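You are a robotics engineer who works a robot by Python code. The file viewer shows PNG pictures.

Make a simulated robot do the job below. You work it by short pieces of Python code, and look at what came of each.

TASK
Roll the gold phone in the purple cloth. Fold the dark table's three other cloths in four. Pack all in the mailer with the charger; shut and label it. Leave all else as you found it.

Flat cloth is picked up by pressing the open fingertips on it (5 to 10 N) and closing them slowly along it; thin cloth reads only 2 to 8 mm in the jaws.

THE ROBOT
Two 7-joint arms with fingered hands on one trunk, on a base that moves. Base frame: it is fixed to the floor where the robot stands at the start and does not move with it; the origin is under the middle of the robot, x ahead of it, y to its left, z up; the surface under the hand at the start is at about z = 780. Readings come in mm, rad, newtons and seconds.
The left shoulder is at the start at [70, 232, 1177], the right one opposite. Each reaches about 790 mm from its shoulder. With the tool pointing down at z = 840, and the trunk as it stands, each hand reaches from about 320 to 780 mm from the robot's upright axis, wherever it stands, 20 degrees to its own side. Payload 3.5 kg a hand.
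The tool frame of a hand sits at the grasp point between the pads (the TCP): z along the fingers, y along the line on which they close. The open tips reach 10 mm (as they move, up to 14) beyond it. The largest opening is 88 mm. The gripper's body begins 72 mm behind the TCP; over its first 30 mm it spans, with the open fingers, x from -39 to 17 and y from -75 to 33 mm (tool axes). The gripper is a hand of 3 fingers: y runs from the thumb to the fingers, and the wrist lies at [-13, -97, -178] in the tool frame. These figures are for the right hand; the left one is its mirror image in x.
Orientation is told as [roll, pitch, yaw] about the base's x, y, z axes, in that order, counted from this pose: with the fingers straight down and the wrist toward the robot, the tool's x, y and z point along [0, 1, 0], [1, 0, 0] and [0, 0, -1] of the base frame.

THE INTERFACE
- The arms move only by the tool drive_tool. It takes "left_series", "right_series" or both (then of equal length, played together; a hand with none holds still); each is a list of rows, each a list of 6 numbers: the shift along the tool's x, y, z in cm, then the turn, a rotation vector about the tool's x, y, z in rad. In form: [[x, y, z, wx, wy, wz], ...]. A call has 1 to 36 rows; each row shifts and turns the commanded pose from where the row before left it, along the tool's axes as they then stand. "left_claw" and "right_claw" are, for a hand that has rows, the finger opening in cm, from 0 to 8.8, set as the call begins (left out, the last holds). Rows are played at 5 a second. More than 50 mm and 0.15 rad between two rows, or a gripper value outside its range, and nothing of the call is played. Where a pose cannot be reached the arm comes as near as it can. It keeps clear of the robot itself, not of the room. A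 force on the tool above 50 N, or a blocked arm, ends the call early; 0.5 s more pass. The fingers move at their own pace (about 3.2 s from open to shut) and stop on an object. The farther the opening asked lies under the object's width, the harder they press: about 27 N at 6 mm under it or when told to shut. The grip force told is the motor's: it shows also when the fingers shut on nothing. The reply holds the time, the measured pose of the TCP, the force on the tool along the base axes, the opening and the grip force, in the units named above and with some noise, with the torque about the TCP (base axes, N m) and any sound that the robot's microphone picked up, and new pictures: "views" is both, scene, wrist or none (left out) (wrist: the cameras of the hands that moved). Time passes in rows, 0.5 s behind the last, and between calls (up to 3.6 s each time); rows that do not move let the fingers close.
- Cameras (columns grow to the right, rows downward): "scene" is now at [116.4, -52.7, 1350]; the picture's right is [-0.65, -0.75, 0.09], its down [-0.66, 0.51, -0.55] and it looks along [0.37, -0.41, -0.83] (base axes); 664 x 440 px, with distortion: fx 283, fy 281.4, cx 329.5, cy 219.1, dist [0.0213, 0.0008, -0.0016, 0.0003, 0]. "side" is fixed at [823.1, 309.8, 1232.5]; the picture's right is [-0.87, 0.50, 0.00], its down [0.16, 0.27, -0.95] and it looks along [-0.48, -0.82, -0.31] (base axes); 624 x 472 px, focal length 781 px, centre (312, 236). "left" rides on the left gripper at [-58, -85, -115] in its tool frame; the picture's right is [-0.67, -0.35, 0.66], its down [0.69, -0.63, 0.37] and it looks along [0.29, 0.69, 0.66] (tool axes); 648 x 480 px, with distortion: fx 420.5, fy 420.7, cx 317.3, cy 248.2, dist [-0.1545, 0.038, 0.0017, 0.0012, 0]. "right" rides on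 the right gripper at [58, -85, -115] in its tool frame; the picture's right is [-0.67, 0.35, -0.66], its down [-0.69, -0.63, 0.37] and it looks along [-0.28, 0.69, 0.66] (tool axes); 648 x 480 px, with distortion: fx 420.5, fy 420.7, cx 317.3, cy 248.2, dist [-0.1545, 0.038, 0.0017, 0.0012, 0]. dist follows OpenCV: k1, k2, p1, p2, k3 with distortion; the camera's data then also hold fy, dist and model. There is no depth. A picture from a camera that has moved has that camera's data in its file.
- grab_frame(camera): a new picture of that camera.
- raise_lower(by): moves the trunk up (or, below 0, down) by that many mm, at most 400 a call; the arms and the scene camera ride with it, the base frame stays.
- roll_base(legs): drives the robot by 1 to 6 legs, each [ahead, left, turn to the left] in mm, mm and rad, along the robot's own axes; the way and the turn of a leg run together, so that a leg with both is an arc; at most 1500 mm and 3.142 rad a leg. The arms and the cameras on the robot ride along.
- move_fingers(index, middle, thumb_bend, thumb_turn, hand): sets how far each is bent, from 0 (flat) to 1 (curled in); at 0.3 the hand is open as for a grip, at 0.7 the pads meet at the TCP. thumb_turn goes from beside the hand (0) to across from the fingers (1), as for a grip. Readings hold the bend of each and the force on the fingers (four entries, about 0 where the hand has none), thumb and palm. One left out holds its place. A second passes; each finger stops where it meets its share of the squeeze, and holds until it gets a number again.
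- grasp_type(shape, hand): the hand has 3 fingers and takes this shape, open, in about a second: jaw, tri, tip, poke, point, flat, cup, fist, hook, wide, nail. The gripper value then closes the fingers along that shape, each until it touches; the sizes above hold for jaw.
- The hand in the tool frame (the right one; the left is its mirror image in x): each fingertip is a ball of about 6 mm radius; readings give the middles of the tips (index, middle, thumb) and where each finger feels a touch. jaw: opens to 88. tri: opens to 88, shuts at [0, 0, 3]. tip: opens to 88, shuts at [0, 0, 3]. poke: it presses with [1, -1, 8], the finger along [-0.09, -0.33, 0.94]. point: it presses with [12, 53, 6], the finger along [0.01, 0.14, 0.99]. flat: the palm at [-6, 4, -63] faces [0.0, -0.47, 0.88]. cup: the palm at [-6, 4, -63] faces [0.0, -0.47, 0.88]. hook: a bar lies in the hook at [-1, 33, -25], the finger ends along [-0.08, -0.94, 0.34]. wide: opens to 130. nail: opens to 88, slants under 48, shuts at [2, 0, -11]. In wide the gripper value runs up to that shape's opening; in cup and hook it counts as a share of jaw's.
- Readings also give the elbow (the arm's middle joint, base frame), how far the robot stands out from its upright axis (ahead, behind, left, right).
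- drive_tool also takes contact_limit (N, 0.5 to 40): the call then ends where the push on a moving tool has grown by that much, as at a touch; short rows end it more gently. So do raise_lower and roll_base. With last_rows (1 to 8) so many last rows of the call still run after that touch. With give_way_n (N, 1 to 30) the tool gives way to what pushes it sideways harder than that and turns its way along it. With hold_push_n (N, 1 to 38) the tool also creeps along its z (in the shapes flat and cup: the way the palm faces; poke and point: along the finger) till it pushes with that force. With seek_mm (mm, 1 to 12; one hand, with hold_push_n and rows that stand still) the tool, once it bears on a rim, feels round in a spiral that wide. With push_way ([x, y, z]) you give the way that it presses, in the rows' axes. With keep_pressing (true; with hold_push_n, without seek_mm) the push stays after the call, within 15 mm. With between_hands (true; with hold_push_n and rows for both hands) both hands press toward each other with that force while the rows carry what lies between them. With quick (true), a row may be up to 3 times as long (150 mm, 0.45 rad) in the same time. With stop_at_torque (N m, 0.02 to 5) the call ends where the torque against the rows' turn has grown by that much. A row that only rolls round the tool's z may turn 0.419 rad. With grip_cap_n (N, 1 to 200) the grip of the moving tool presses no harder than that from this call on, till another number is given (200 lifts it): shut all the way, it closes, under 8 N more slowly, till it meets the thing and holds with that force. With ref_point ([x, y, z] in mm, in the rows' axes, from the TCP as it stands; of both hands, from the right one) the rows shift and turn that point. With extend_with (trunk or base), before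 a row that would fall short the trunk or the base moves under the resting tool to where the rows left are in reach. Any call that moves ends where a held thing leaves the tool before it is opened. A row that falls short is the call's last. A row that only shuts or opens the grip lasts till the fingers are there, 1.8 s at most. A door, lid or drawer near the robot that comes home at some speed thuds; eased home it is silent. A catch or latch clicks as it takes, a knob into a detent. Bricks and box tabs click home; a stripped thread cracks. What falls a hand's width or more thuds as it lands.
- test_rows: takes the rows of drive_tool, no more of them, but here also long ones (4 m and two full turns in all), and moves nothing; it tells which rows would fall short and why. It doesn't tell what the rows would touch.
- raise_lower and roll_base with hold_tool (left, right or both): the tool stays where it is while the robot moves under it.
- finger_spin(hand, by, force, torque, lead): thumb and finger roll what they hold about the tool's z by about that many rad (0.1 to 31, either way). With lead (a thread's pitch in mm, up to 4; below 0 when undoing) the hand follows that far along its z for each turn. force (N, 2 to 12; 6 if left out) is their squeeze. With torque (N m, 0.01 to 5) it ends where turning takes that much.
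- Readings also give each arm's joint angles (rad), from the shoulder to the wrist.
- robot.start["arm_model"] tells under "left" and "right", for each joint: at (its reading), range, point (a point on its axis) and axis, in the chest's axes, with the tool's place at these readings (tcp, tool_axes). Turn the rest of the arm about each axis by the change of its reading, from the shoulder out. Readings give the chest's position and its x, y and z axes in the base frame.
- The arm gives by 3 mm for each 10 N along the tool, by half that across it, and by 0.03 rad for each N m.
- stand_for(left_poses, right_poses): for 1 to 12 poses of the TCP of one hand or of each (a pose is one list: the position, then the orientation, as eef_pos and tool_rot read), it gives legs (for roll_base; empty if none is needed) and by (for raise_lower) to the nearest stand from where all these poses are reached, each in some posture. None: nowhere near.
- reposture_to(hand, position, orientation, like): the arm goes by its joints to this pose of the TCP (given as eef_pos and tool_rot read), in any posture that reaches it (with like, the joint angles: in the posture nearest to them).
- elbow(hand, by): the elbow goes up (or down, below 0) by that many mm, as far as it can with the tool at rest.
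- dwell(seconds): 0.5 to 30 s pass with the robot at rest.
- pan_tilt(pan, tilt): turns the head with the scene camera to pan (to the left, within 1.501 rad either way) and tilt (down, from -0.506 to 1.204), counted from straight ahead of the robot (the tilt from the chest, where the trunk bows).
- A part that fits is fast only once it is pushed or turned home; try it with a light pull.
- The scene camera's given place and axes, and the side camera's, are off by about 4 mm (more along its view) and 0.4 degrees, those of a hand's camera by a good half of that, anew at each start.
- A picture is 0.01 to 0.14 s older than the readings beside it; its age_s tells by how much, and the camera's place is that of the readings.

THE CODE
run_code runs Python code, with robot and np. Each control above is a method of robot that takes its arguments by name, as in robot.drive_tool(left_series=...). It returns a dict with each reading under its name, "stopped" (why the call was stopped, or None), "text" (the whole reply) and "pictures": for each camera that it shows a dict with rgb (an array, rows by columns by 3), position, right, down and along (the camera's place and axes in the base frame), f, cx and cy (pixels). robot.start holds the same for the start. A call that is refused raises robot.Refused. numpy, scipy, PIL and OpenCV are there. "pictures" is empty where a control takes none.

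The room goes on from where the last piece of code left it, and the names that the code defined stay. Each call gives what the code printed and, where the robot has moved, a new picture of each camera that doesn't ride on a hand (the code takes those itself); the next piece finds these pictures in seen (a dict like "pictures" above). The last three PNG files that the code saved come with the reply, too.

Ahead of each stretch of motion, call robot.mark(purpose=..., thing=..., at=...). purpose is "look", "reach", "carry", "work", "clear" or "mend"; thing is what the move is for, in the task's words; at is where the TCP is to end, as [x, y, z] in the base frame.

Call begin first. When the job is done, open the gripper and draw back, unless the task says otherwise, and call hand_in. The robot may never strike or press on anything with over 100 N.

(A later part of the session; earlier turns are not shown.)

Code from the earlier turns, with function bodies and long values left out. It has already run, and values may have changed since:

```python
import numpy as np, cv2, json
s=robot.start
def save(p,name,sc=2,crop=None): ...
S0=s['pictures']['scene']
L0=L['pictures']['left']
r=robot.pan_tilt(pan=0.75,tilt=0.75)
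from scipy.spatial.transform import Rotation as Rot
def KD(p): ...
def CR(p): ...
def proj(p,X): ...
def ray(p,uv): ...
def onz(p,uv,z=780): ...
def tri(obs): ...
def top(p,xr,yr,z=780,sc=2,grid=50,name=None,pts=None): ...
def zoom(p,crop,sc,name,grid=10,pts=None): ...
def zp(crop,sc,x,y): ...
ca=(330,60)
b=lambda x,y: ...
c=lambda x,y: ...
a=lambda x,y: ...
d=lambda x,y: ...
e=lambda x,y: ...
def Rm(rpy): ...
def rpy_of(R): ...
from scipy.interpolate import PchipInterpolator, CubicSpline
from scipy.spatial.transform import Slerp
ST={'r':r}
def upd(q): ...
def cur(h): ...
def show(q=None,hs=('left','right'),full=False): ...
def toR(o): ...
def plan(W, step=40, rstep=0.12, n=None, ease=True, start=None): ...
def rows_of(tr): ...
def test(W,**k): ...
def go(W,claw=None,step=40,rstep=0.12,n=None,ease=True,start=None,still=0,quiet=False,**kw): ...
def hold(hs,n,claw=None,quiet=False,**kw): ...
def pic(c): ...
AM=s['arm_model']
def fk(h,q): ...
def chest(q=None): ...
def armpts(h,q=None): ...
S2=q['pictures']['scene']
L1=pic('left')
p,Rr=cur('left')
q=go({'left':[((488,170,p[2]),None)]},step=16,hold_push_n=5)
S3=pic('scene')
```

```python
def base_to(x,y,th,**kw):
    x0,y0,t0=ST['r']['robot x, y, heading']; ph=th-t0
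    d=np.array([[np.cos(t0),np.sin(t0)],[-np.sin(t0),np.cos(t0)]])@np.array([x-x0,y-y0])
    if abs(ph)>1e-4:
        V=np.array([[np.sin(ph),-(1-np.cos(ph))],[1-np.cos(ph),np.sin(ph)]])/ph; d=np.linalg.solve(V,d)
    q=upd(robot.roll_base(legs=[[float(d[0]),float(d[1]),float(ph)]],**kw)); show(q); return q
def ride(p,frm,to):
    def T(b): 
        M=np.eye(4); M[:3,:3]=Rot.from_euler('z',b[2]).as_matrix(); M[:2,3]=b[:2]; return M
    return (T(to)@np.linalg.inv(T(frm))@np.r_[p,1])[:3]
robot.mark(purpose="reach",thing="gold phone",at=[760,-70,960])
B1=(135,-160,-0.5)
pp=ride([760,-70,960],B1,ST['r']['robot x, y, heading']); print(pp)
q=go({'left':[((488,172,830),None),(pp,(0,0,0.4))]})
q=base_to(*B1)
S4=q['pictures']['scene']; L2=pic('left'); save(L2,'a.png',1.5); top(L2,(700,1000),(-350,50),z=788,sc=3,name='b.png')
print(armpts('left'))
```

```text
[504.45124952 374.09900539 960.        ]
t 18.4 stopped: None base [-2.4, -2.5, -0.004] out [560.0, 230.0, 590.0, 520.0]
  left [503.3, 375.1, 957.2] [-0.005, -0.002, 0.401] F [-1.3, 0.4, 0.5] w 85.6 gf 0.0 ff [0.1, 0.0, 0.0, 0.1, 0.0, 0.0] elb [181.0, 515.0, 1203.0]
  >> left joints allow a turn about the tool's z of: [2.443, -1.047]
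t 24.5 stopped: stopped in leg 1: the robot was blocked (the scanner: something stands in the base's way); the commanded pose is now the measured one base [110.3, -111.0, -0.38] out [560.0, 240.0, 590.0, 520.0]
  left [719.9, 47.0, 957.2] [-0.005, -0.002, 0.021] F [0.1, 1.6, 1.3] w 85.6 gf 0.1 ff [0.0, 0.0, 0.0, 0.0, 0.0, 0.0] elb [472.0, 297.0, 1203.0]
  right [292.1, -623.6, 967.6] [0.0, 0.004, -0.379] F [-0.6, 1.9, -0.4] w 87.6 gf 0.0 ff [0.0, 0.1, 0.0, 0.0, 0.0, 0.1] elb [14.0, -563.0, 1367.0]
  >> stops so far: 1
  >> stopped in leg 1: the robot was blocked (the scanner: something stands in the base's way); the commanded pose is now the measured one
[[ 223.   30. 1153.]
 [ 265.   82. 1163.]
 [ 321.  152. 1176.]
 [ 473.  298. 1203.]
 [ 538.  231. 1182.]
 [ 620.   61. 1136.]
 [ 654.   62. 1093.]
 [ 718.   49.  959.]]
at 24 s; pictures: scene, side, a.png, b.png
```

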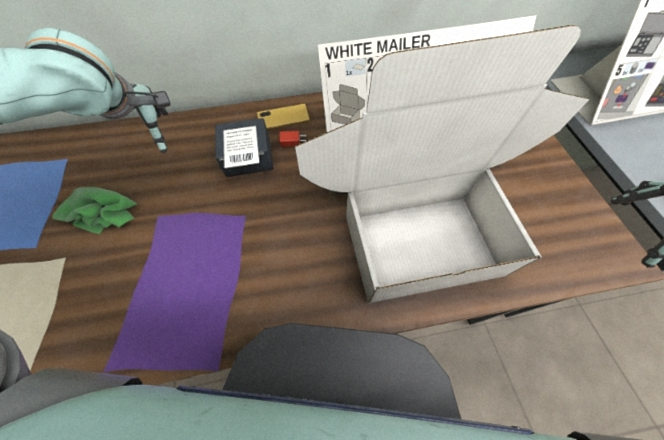

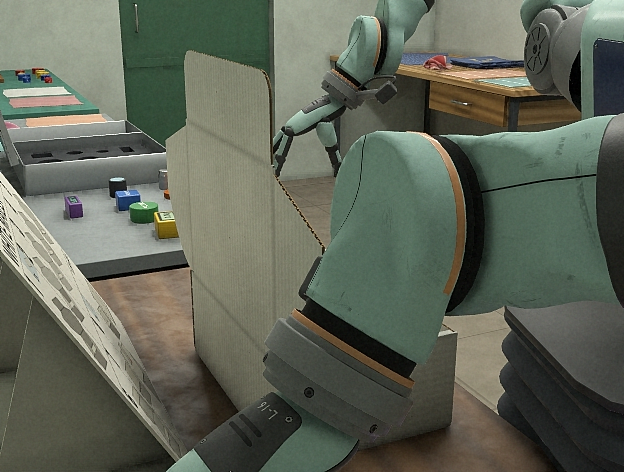

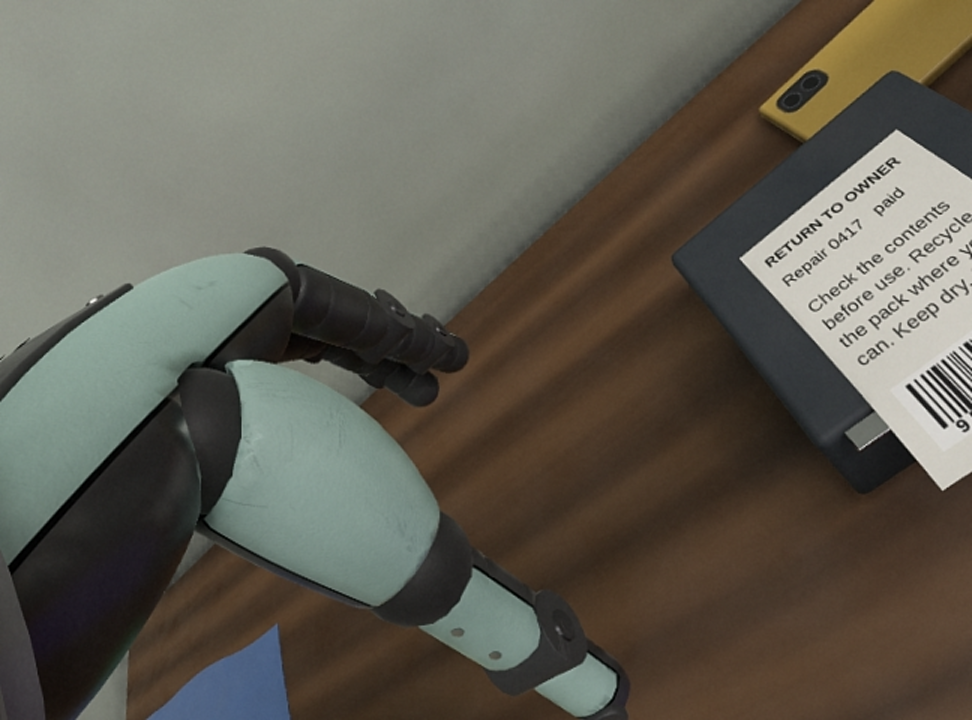

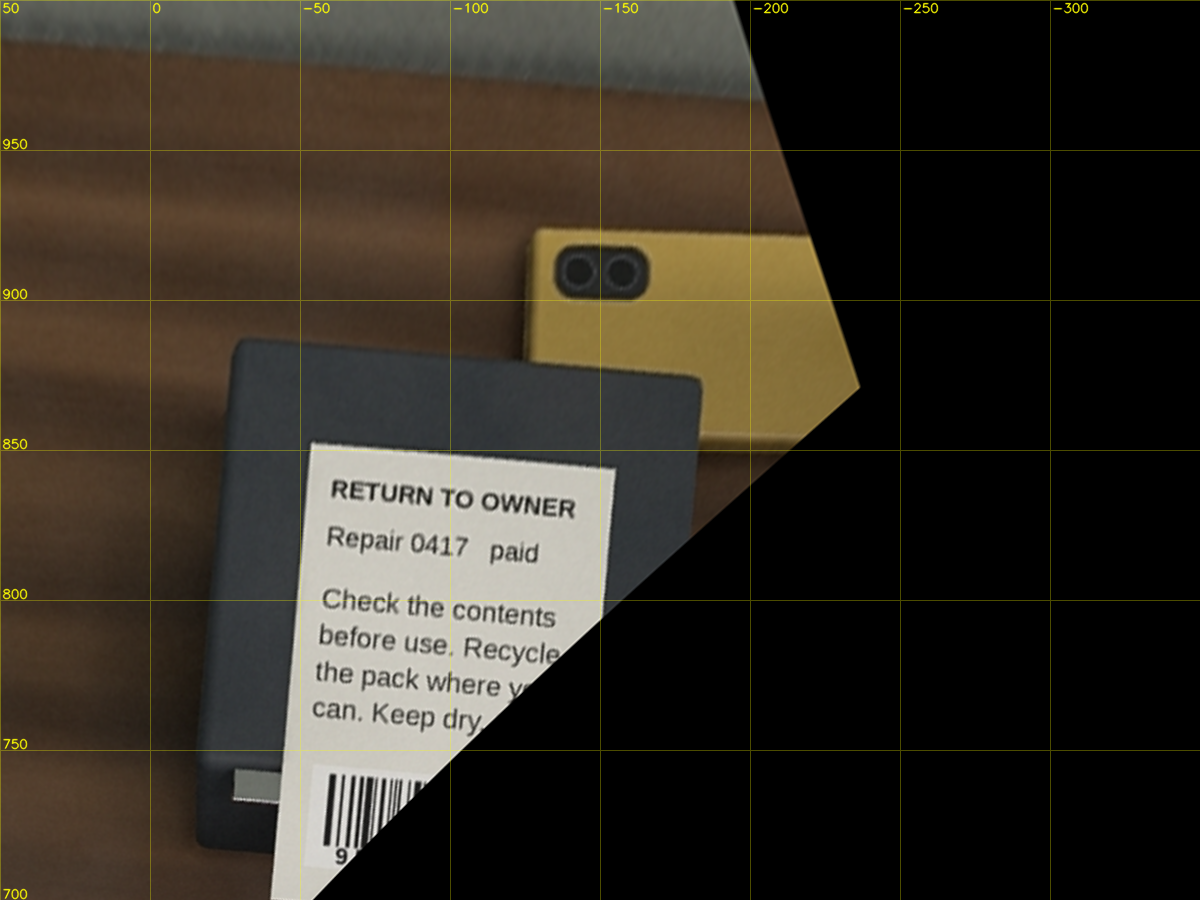

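```python
q=test({'left':[((860,-170,900),(0,0,-0.03)),((888,-188,830),None),((888,-188,787),None)]})
print(robot.stand_for(left_poses=[[888,-188,787,0,0,-0.03]])['text'])
print(ST['r']['chest position'],ST['r']['chest axes'],ST['r']['trunk travel left (down, up)'])
zoom(pic('side'),(440,250,624,472),4,'a.png')
SD1=pic('side')
print(onz(SD1,[(470,392),(540,447)],780))
for z in (780,800,820): print(z,onz(SD1,[(498,405),(499,375),(502,345)],z).round())
```

```text
12 rows: left hand would fall short: row 10, 11, 12 (row 10: the arm is stretched; short by 20.0 mm and 0.0 rad; the last pose is in reach with the trunk moved by -100.0 mm; with extend_with the robot looks for a place from which the rows are in reach)
left fingertips at the last pose, as now bent (base frame): [[937.0, -195.0, 785.0], [938.0, -181.0, 784.0], [838.0, -186.0, 786.0]]
legs: [[75.0, 0.0, 0.0]]
by: -100.0
[124.0, -118.5, 1157.6] [[0.9206, -0.3679, -0.1311], [0.3711, 0.9286, 0.0], [0.1218, -0.0486, 0.9914]] [-234.0, 220.0]
[[ 266.66043478 -289.29842227  780.        ]
 [ 279.11127327 -168.31285419  780.        ]]
780 [[ 259. -251.  780.]
 [ 210. -303.  780.]
 [ 150. -362.  780.]]
800 [[ 284. -227.  800.]
 [ 237. -276.  800.]
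 [ 180. -332.  800.]]
820 [[ 309. -202.  820.]
 [ 264. -249.  820.]
 [ 209. -302.  820.]]
at 24 s; pictures: scene, side, a.png
```

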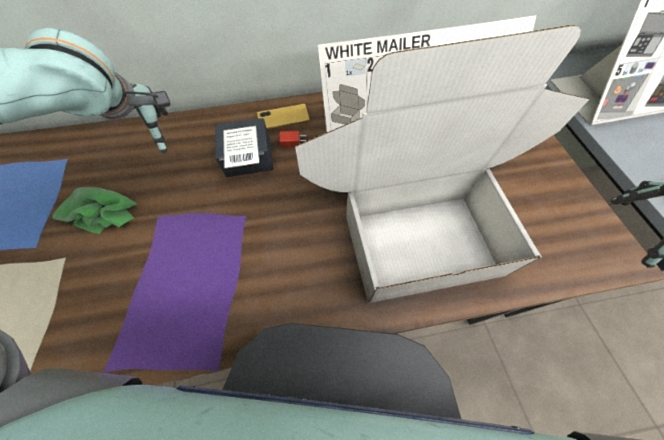

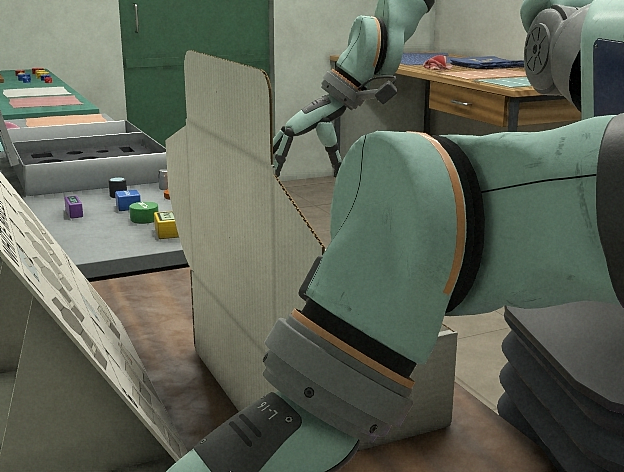

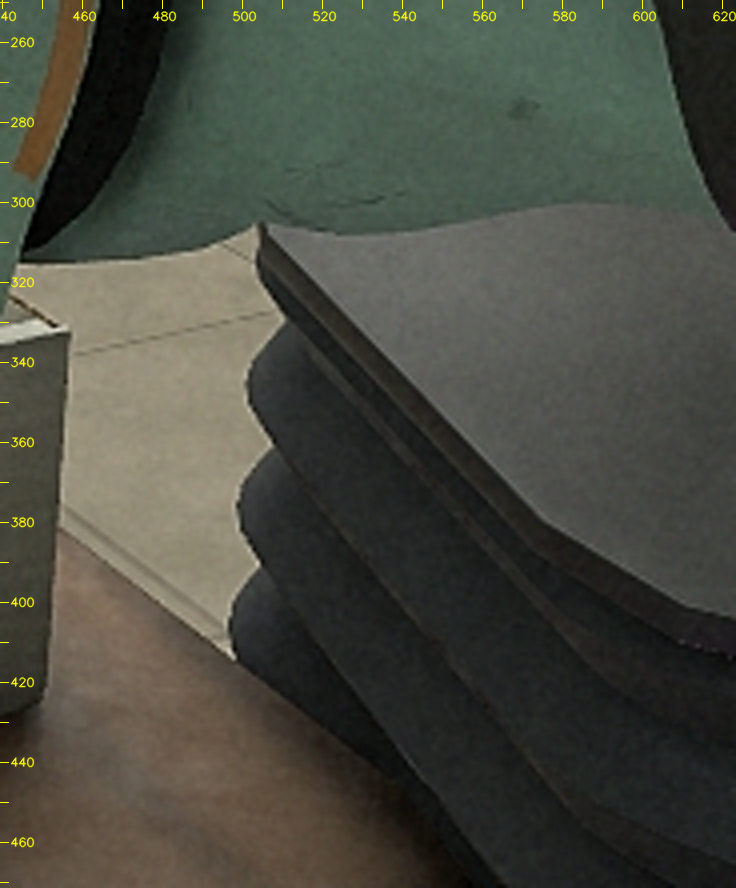

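```python
b0=ST['r']['robot x, y, heading']
for z in (840,860,880,900,920,940,960):
    P=onz(SD1,[(505,306),(575,380),(610,402)],z)
    print(z,[ride(p,b0,(0,0,0))[:2].round() for p in P])
for h in ('left',):
    for by in (0,):
        pass
print(robot.stand_for(left_poses=[[888,-188,787,0,0,-0.03],[450,100,790,0,0,-0.28]])['text'])
```

```text
840 [array([ 135., -207.]), array([135., -14.]), array([122.,  32.])]
860 [array([ 154., -163.]), array([154.,  20.]), array([141.,  64.])]
880 [array([ 173., -119.]), array([173.,  54.]), array([161.,  95.])]
900 [array([192., -75.]), array([192.,  88.]), array([181., 127.])]
920 [array([211., -31.]), array([211., 122.]), array([200., 159.])]
940 [array([229.,  13.]), array([230., 156.]), array([220., 191.])]
960 [array([248.,  57.]), array([249., 190.]), array([239., 222.])]
legs: [[75.0, -75.0, 0.0], [0.0, 0.0, -0.262]]
by: -100.0
at 24 s; pictures: scene, side
```

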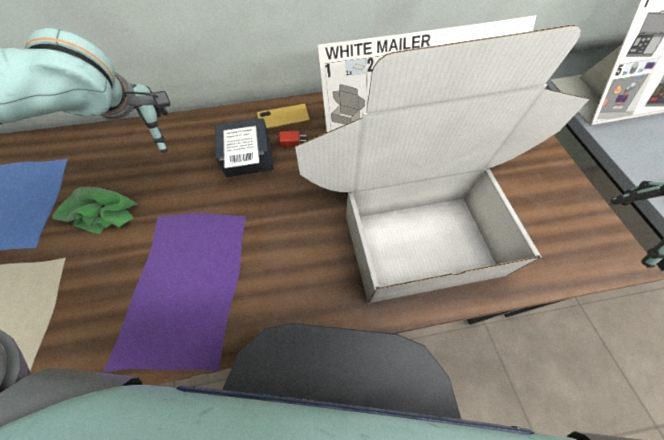

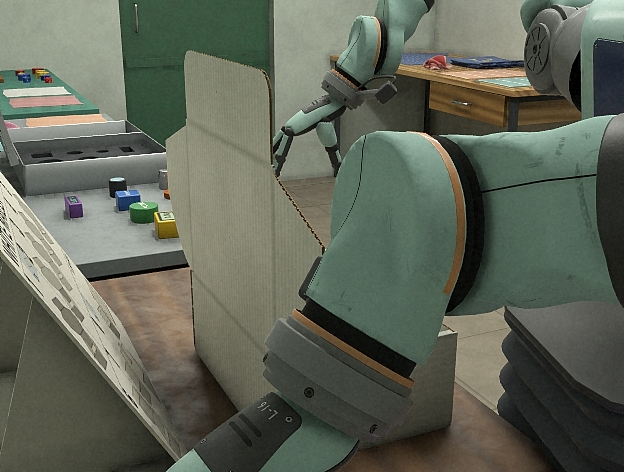

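```python
robot.mark(purpose="reach",thing="gold phone",at=[888,-188,787])
q=base_to(60,-130,-0.9,hold_tool='left')
print(armpts('left'))
q=test({'left':[((850,-150,920),(0,0,-0.03)),((888,-188,830),None),((888,-188,787),None)]})
```

```text
t 29.6 stopped: None base [61.4, -133.0, -0.897] out [420.0, 260.0, 690.0, 520.0]
  left [720.0, 47.8, 957.3] [-0.005, 0.0, 0.021] F [-1.2, 0.2, 1.0] w 85.6 gf 0.0 ff [0.0, 0.0, 0.0, 0.1, 0.0, 0.0] elb [435.0, 173.0, 1323.0]
  right [-33.8, -663.3, 967.5] [0.0, 0.003, -0.899] F [0.2, 0.0, 0.9] w 87.6 gf 0.1 ff [0.0, 0.0, 0.0, 0.0, 0.1, 0.0] elb [-244.0, -474.0, 1367.0]
  >> stops so far: 1
[[ 230.  -61. 1153.]
 [ 291.  -33. 1158.]
 [ 327.   31. 1211.]
 [ 435.  176. 1322.]
 [ 511.  151. 1268.]
 [ 623.   63. 1136.]
 [ 656.   63. 1092.]
 [ 720.   50.  958.]]
12 rows: every row is in reach
left fingertips at the last pose, as now bent (base frame): [[937.0, -195.0, 786.0], [938.0, -181.0, 785.0], [838.0, -187.0, 786.0]]
at 30 s; pictures: scene, side
```

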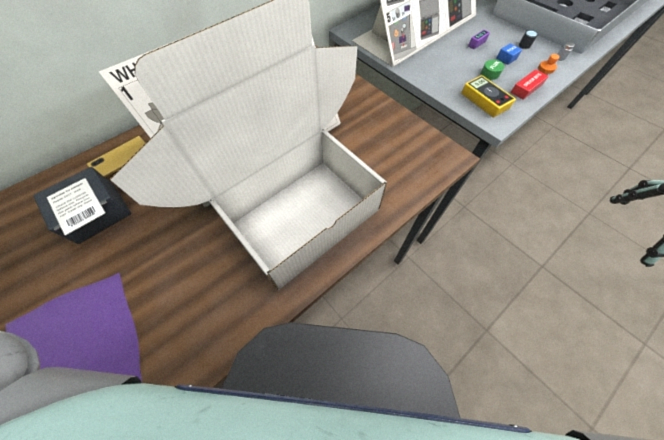

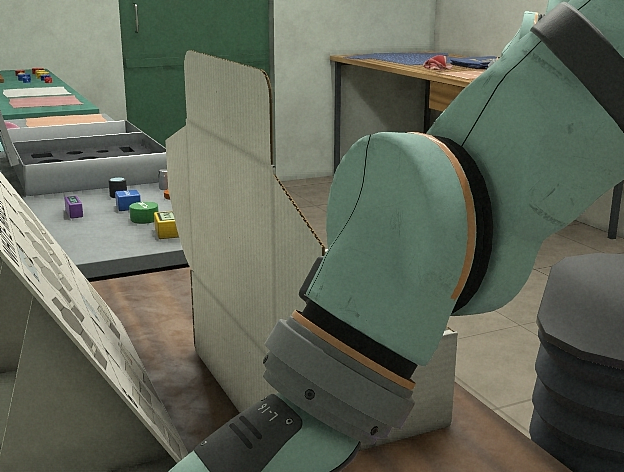

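```python
S5=seen['scene']
print('sheet TL',tri([(S0,(199,41.5)),(S3,(514,20)),(S4,(318,44)),(S5,(99,69))]))
print('phone FL', tri([(L0,zp(ca,5,280,407)),(L2,(759/1.5,109/1.5))]))
print('label FL', tri([(L0,zp(ca,5,136,701)),(L2,(739/1.5,258/1.5))]),'FR',tri([(L0,zp(ca,5,348,511)),(L2,(896/1.5,129/1.5))]),'NL',tri([(L0,zp(ca,5,307,999)),(L2,(942/1.5,490/1.5))]))
robot.mark(purpose="reach",thing="gold phone",at=[888,-186,787])
q=go({'left':[((850,-130,925),(0,0,-0.02)),((886,-183,850),(0,0,-0.02))]})
L3=pic('left'); save(L3,'a.png',1.5); top(L3,(780,980),(-300,-100),z=788,sc=4,grid=20,name='b.png'); print(armpts('left'))
```

```text
sheet TL (array([ 756.5, -282. , 1033.9]), [1.5, 0.7, 1.6, 0.9])
phone FL (array([ 917.9, -126.8,  792.9]), [0.2, 0.2])
label FL (array([797.5, -43.5, 859.2]), [0.1, 0.1]) FR (array([ 791.2, -119.5,  858.5]), [0.3, 0.3]) NL (array([683.9, -33.3, 857.6]), [0.3, 0.3])
t 32.0 stopped: None base [61.4, -133.0, -0.897] out [600.0, 260.0, 670.0, 520.0]
  left [886.0, -183.0, 850.1] [-0.003, 0.004, -0.017] F [1.0, 2.2, 1.9] w 85.6 gf 0.1 ff [0.0, 0.0, 0.0, 0.0, 0.1, 0.0] elb [589.0, 10.0, 1139.0]
  >> left joints allow a turn about the tool's z of: [0.349, -0.873]
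  >> stops so far: 1
[[ 231.  -61. 1154.]
 [ 293.  -35. 1161.]
 [ 380.  -14. 1157.]
 [ 590.   12. 1137.]
 [ 669.  -33. 1106.]
 [ 789. -165. 1029.]
 [ 822. -166.  985.]
 [ 885. -181.  851.]]
at 32 s; pictures: scene, side, a.png, b.png
```

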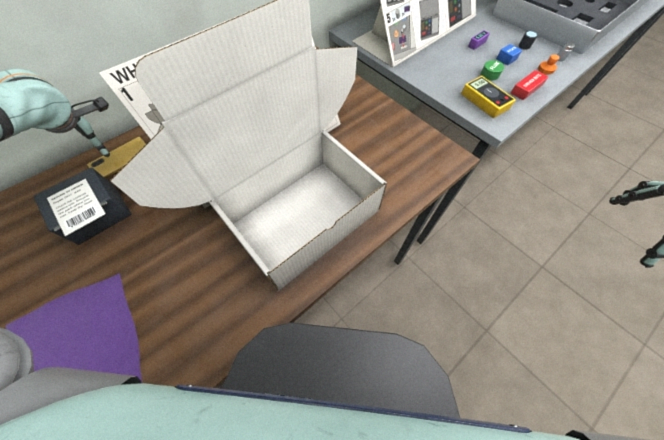

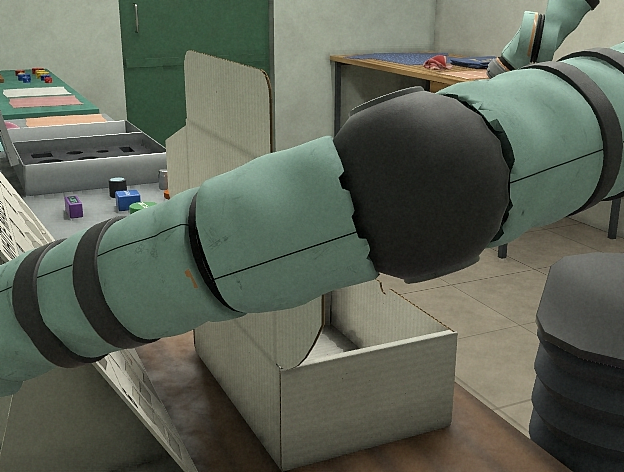

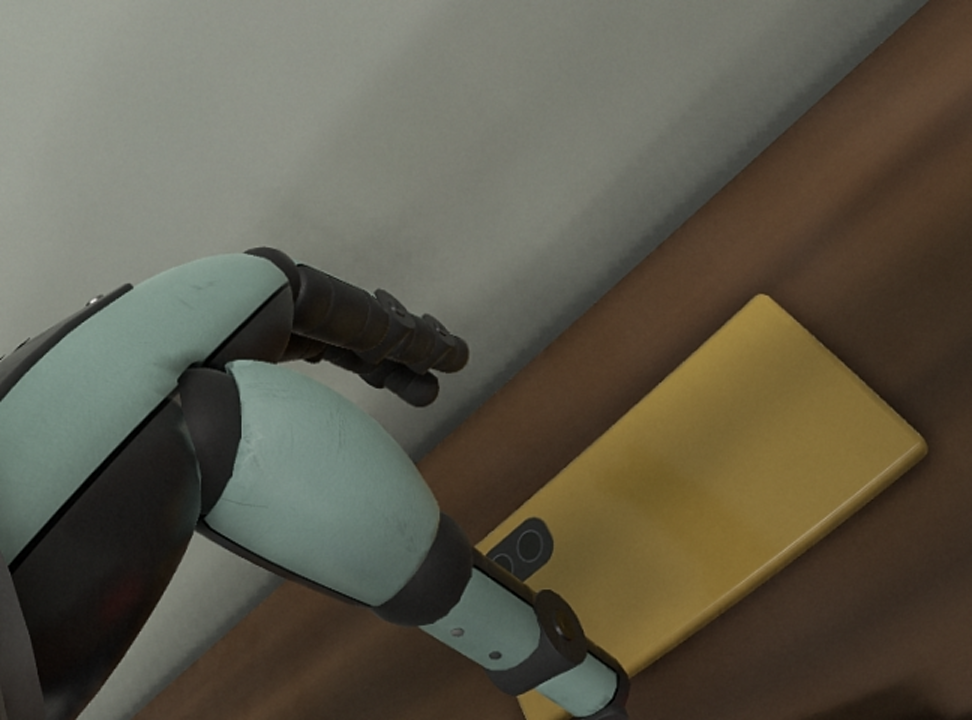

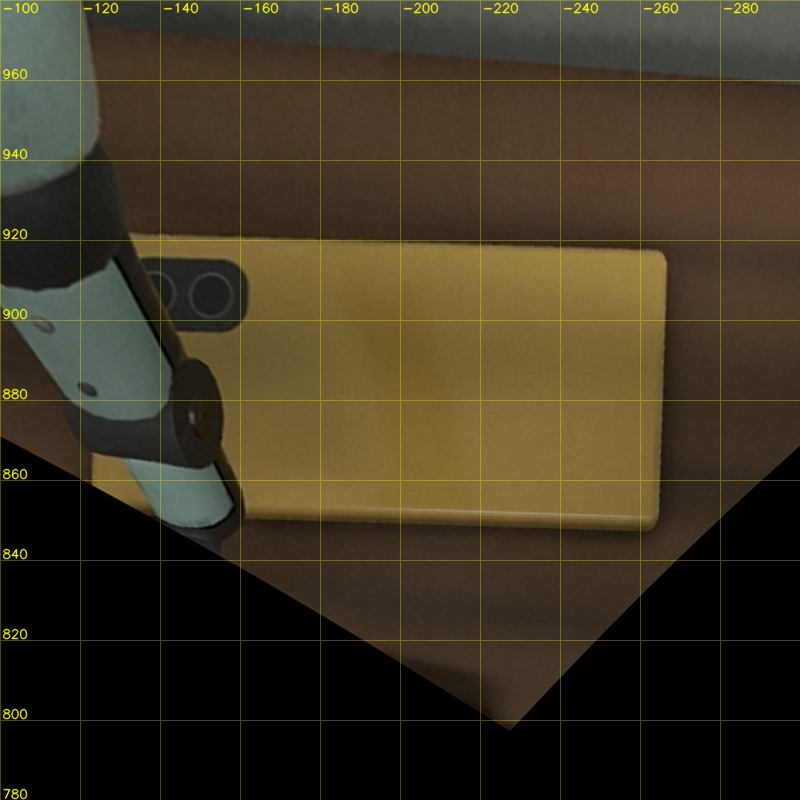

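```python
q=go({'left':[((885.5,-192,800),(0,0.0,-0.03))]},claw={'left':8.1})
q=go({'left':[((885.5,-192,780),None)]},step=4,ease=False,contact_limit=5)
show(q,('left',),True)
save(pic('left'),'a.png',1.5)
```

```text
t 32.8 stopped: None base [61.4, -133.0, -0.897] out [600.0, 260.0, 660.0, 520.0]
  left [886.0, -192.1, 799.8] [-0.002, -0.005, -0.035] F [1.2, 0.8, 1.7] w 80.8 gf 0.0 ff [0.1, 0.0, 0.0, 0.0, 0.0, 0.0] elb [587.0, -10.0, 1106.0]
  >> left joints allow a turn about the tool's z of: [0.349, -0.873]
  >> stops so far: 1
t 34.2 stopped: stopped in row 5 (left hand): the force on the tool changed by as much as was asked; the commanded pose now lies on the row's line, as far along as the tool got base [61.4, -133.0, -0.897] out [600.0, 260.0, 660.0, 530.0]
  left [885.7, -192.1, 790.1] [-0.002, -0.009, -0.035] F [-1.0, 0.6, 3.2] w 79.0 gf 0.1 ff [0.0, 1.4, 0.0, 0.0, 0.0, 0.0] elb [586.0, -14.0, 1099.0]
  >> left joints allow a turn about the tool's z of: [0.349, -0.698]
  >> stops so far: 1
  >> stopped in row 5 (left hand): the force on the tool changed by as much as was asked; the commanded pose now lies on the row's line, as far along as the tool got
t 34.2 stopped: stopped in row 5 (left hand): the force on the tool changed by as much as was asked; the commanded pose now lies on the row's line, as far along as the tool got base [61.4, -133.0, -0.897] out [600.0, 260.0, 660.0, 530.0]
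  left [885.7, -192.1, 790.1] [-0.002, -0.009, -0.035] F [-1.0, 0.6, 3.2] w 79.0 gf 0.1 ff [0.0, 1.4, 0.0, 0.0, 0.0, 0.0] elb [586.0, -14.0, 1099.0]
     tips [[-4.9, 46.0, 2.5], [9.4, 45.7, 2.8], [0.0, -47.2, 1.9]] q [0.963, 1.218, -1.281, 0.946, 1.241, -0.813, 1.424]
  >> left joints allow a turn about the tool's z of: [0.349, -0.698]
  >> stops so far: 1
  >> stopped in row 5 (left hand): the force on the tool changed by as much as was asked; the commanded pose now lies on the row's line, as far along as the tool got
at 34 s; pictures: scene, side, a.png
```

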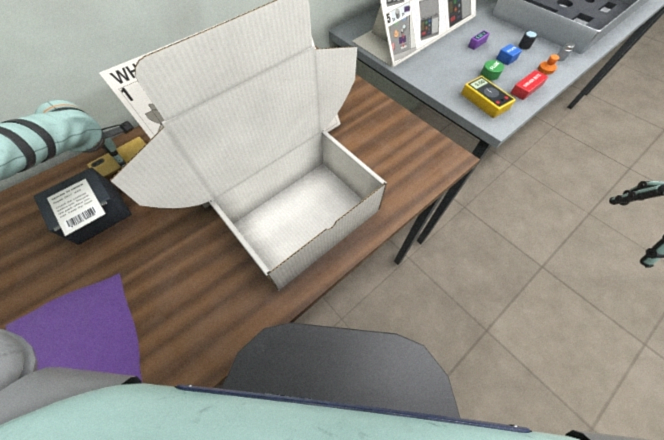

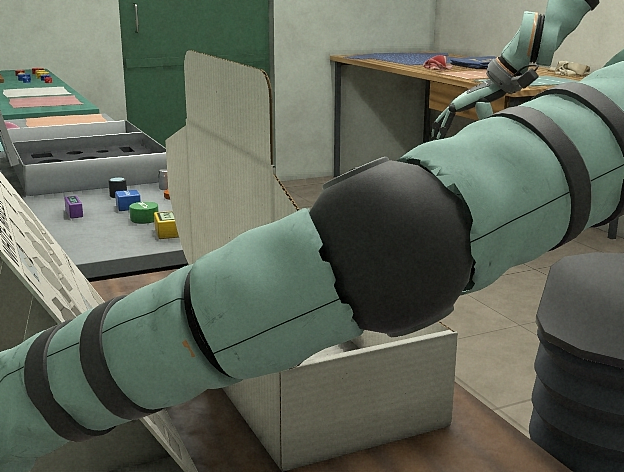

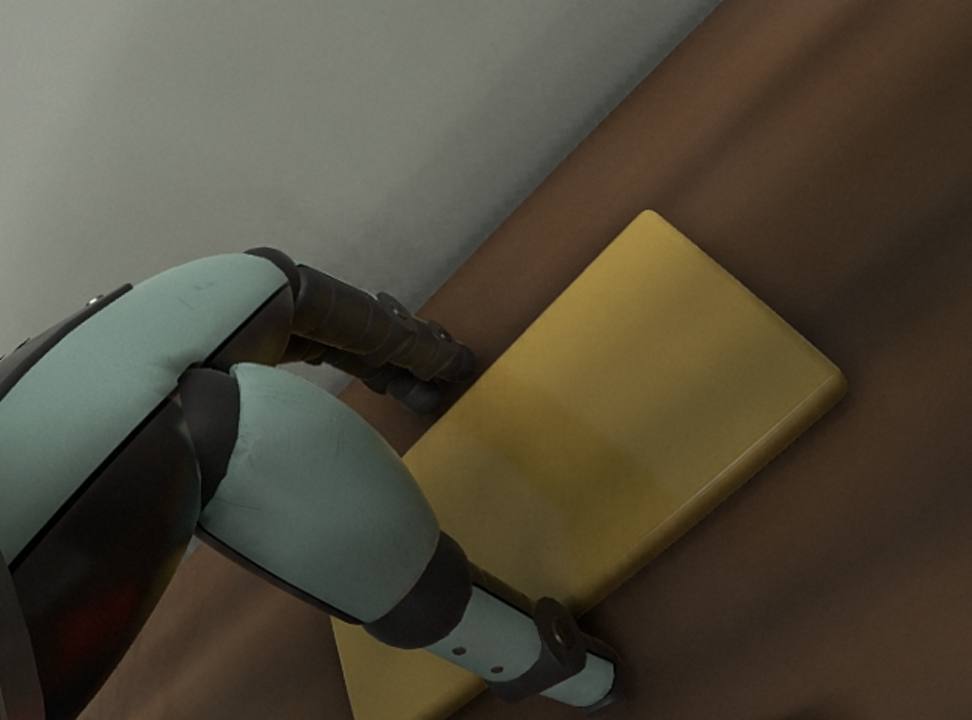

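```python
q=hold(('left',),6,claw={'left':5.5},hold_push_n=3,grip_cap_n=20)
robot.mark(purpose="carry",thing="gold phone",at=[880,-185,830])
q=go({'left':[((884,-190,830),None)]},step=10)
show(q,('left',),True)
save(pic('left'),'a.png',1.5)
```

```text
t 36.2 stopped: None base [61.4, -133.0, -0.897] out [600.0, 260.0, 660.0, 530.0]
  left [885.4, -192.0, 790.9] [-0.002, -0.007, -0.035] F [-1.0, 0.2, 2.6] w 70.0 gf 20.0 ff [11.7, 5.7, 0.1, 0.1, 17.4, 0.0] elb [586.0, -14.0, 1099.0]
     tips [[-5.1, 38.3, 4.4], [8.7, 38.5, 2.9], [0.7, -36.4, 3.8]] q [0.963, 1.22, -1.279, 0.948, 1.246, -0.815, 1.421]
  >> left joints allow a turn about the tool's z of: [0.349, -0.698]
  >> stops so far: 1
t 37.7 stopped: stopped in row 5 (left hand): the held thing left the tool; the commanded pose is now the measured one base [61.4, -133.0, -0.897] out [600.0, 260.0, 660.0, 520.0]
  left [884.3, -189.9, 828.8] [-0.002, -0.005, -0.035] F [1.2, 2.1, 1.3] w 49.8 gf 0.1 ff [0.1, 0.0, 0.0, 0.0, 0.0, 0.0] elb [588.0, 3.0, 1123.0]
  >> left joints allow a turn about the tool's z of: [0.349, -0.873]
  >> stops so far: 1
  >> stopped in row 5 (left hand): the held thing left the tool; the commanded pose is now the measured one
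t 37.7 stopped: stopped in row 5 (left hand): the held thing left the tool; the commanded pose is now the measured one base [61.4, -133.0, -0.897] out [600.0, 260.0, 660.0, 520.0]
  left [884.3, -189.9, 828.8] [-0.002, -0.005, -0.035] F [1.2, 2.1, 1.3] w 49.8 gf 0.1 ff [0.1, 0.0, 0.0, 0.0, 0.0, 0.0] elb [588.0, 3.0, 1123.0]
     tips [[-4.7, 31.6, 3.8], [9.0, 33.1, 3.3], [0.1, -32.2, 1.8]] q [0.991, 1.312, -1.255, 1.068, 1.285, -0.901, 1.442]
  >> left joints allow a turn about the tool's z of: [0.349, -0.873]
  >> stops so far: 1
  >> stopped in row 5 (left hand): the held thing left the tool; the commanded pose is now the measured one
at 38 s; pictures: scene, side, a.png
```

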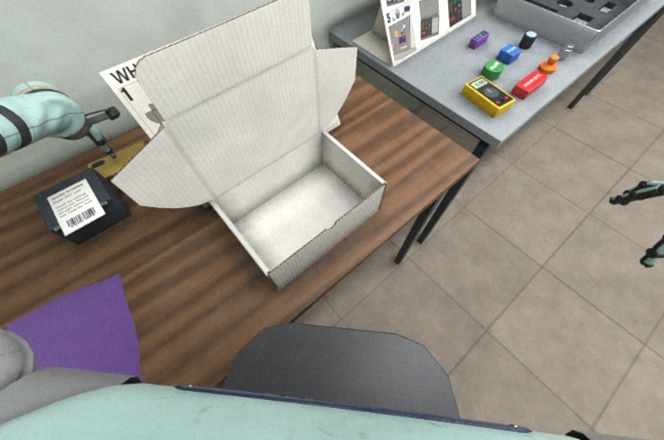

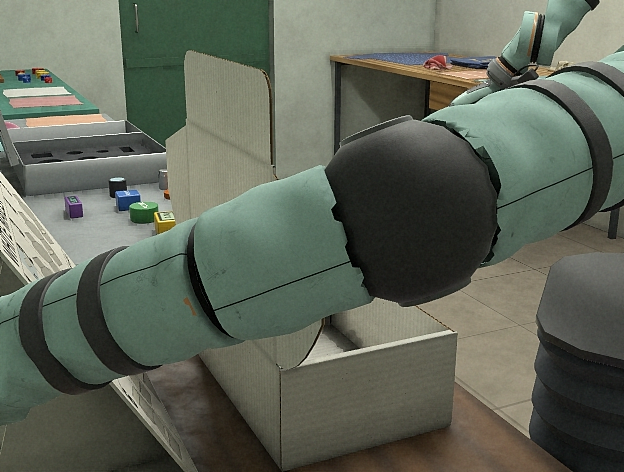

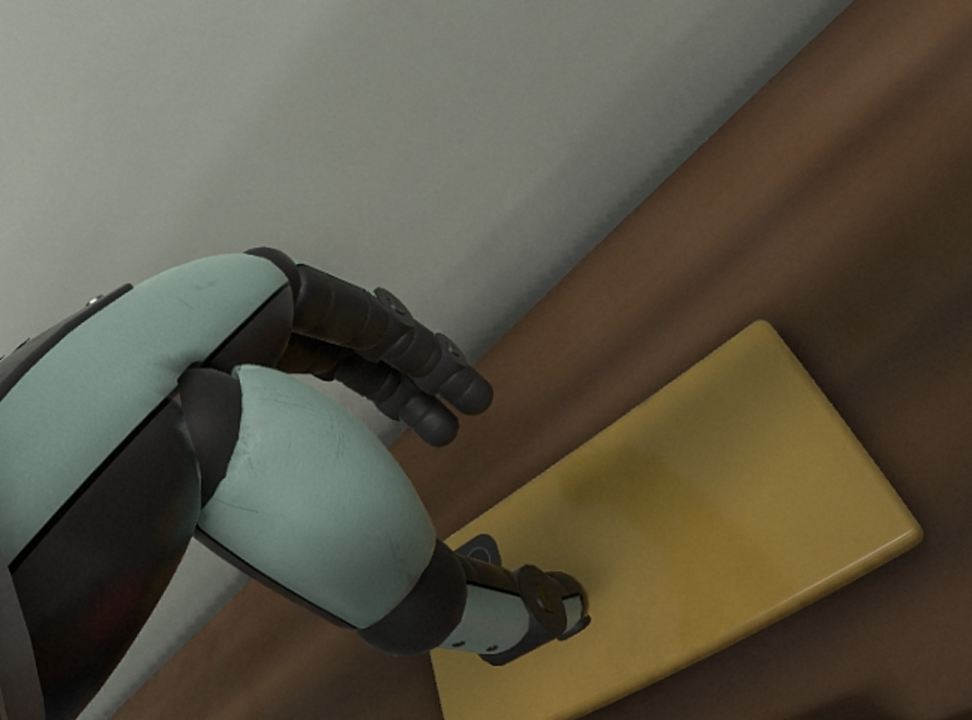

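```python
L4=pic('left'); top(L4,(780,980),(-300,-100),z=788,sc=4,grid=20,name='b.png')
print(tri([(L3,(762/1.5,294/1.5)),(L0,zp(ca,5,593,96))]),tri([(L3,(926/1.5,446/1.5)),(L0,zp(ca,5,719,180))]))
zoom(L4,(250,190,450,450),4,'a.png')
print(ST['r']['text'])
```

```text
(array([ 911.9, -264.5,  794.4]), [0.4, 0.4]) (array([ 847.7, -263. ,  791.9]), [0.1, 0.1])
time_s: 37.7
left_eef_pos: [884.3, -189.9, 828.8]
left_tool_rot: [-0.002, -0.005, -0.035]
left_wrist_force: [1.2, 2.1, 1.3]
left_torque: [-0.19, 0.23, -0.36]
left_grip_width: 49.8
left_grip_force: 0.1
left_shape: jaw
left_bend: [0.46, 0.46, 0.49, 1.0]
left_finger forces: [0.1, 0.0, 0.0, 0.0, 0.0, 0.0]
left_fingertips: [[-4.7, 31.6, 3.8], [9.0, 33.1, 3.3], [0.1, -32.2, 1.8]]
left_joint angles: [0.991, 1.312, -1.255, 1.068, 1.285, -0.901, 1.442]
left_elbow: [588.0, 3.0, 1123.0]
right_eef_pos: [-33.5, -663.5, 967.7]
right_tool_rot: [0.0, 0.003, -0.899]
right_wrist_force: [-1.2, 0.6, -0.1]
right_torque: [-0.28, -0.23, -0.03]
right_grip_width: 87.6
right_grip_force: 0.1
right_shape: jaw
right_bend: [0.3, 0.3, 0.3, 0.97]
right_finger forces: [0.0, 0.1, 0.0, 0.0, 0.0, 0.0]
right_fingertips: [[4.2, 48.8, 2.4], [-9.3, 49.4, 2.5], [0.0, -49.6, 1.6]]
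right_joint angles: [0.202, 2.41, -0.679, 2.382, 0.654, -0.23, 1.707]
right_elbow: [-246.0, -473.0, 1367.0]
left joints allow a turn about the tool's z of: [0.349, -0.873]
trunk travel left (down, up): [-235.0, 220.0]
robot x, y, heading: [61.4, -133.0, -0.897]
stands out: [600.0, 260.0, 660.0, 520.0]
chest position: [71.2, -141.4, 1158.3]
chest axes: [[0.6169, -0.7762, -0.1305], [0.7828, 0.6223, -0.0004], [0.0815, -0.1019, 0.9914]]
head pan, tilt: [0.098, 0.949]
stops so far: 1
stopped in row 5 (left hand): the held thing left the tool; the commanded pose is now the measured one
at 38 s; pictures: b.png, a.png
```

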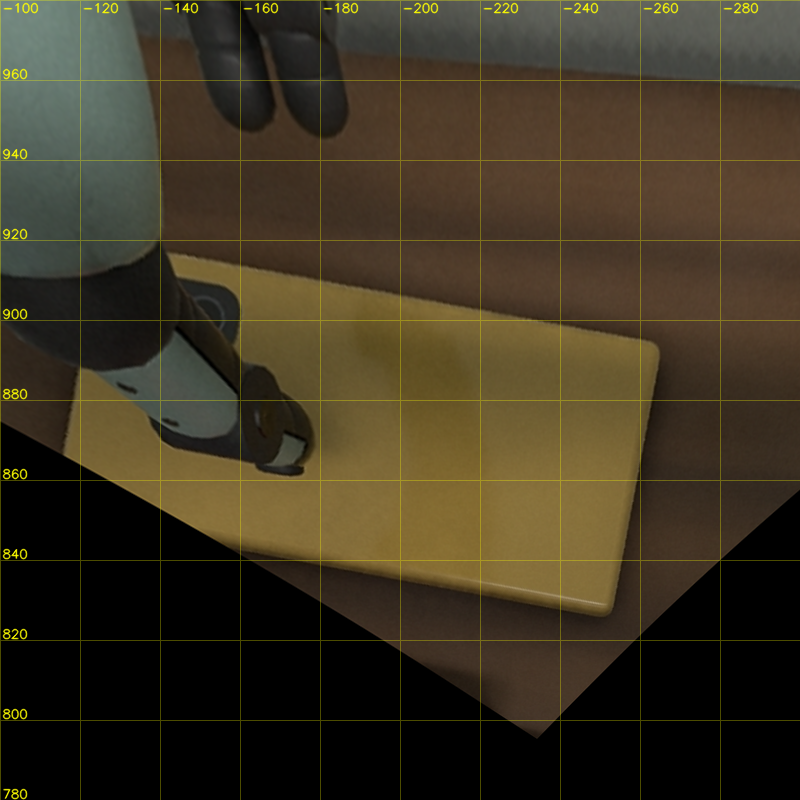

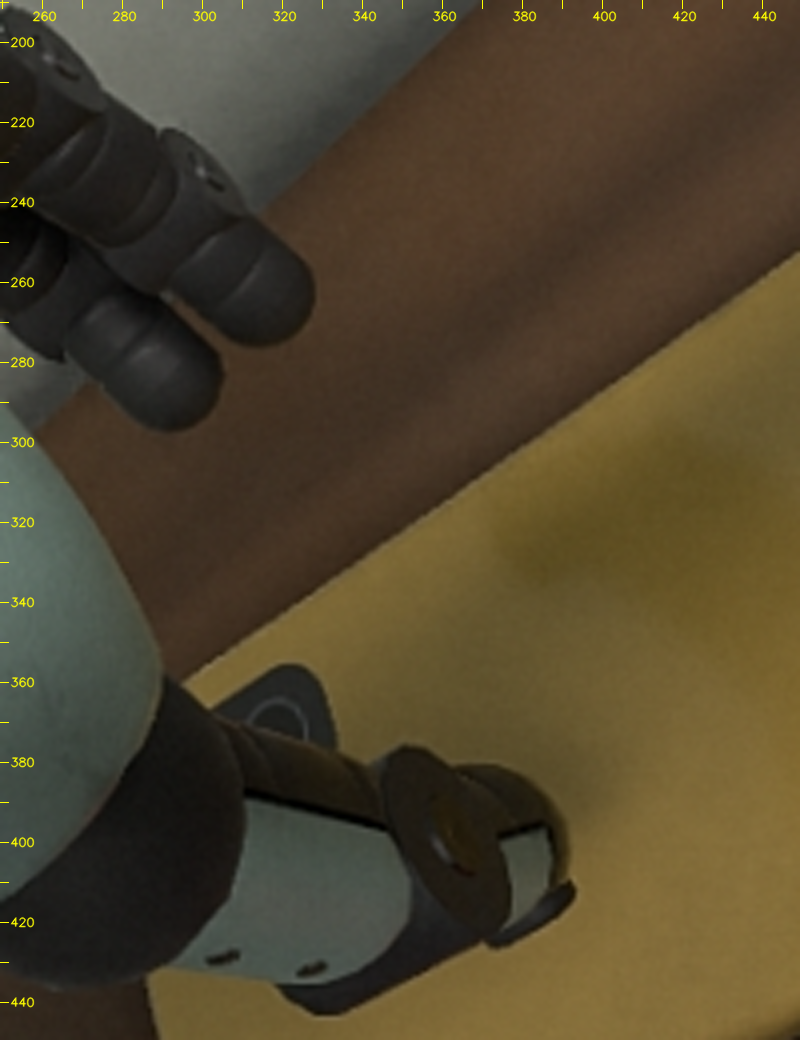

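```python
robot.mark(purpose="mend",thing="gold phone",at=[873,-191,787])
q=upd(robot.grasp_type(shape='nail',hand='left')); show(q,('left',),True)
q=go({'left':[((873,-191,803),(0,0.0,-0.175))]},claw={'left':7.9},step=15); show(q,('left',),True)
L5=pic('left'); save(L5,'a.png',1.5); zoom(L5,(230,180,480,480),3.5,'b.png')
```

```text
t 38.6 stopped: None base [61.4, -133.0, -0.897] out [600.0, 260.0, 650.0, 520.0]
  left [884.3, -190.0, 828.7] [-0.002, -0.005, -0.035] F [1.1, 1.8, 1.3] w 81.2 gf 0.0 ff [0.0, 0.0, 0.0, 0.1, 0.0, 0.0] elb [589.0, 3.0, 1123.0]
     tips [[0.1, 48.0, 2.2], [6.6, -2.8, -38.1], [-0.1, -50.1, 0.6]] q [0.991, 1.312, -1.255, 1.068, 1.285, -0.901, 1.442]
  >> stops so far: 1
t 39.8 stopped: None base [61.4, -133.0, -0.897] out [590.0, 260.0, 640.0, 530.0]
  left [872.4, -190.6, 803.0] [0.003, -0.002, -0.176] F [-0.4, -0.5, 1.2] w 78.4 gf 0.0 ff [0.0, 0.0, 0.0, 0.1, 0.0, 0.0] elb [586.0, 10.0, 1114.0]
  >> left joints allow a turn about the tool's z of: [0.175, -1.047]
  >> stops so far: 1
t 39.8 stopped: None base [61.4, -133.0, -0.897] out [590.0, 260.0, 640.0, 530.0]
  left [872.4, -190.6, 803.0] [0.003, -0.002, -0.176] F [-0.4, -0.5, 1.2] w 78.4 gf 0.0 ff [0.0, 0.0, 0.0, 0.1, 0.0, 0.0] elb [586.0, 10.0, 1114.0]
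     tips [[0.0, 45.2, 2.5], [7.4, -3.1, -39.3], [-0.4, -47.2, 0.6]] q [0.93, 1.309, -1.255, 1.087, 1.248, -0.759, 1.307]
  >> left joints allow a turn about the tool's z of: [0.175, -1.047]
  >> stops so far: 1
at 40 s; pictures: scene, side, a.png, b.png
```

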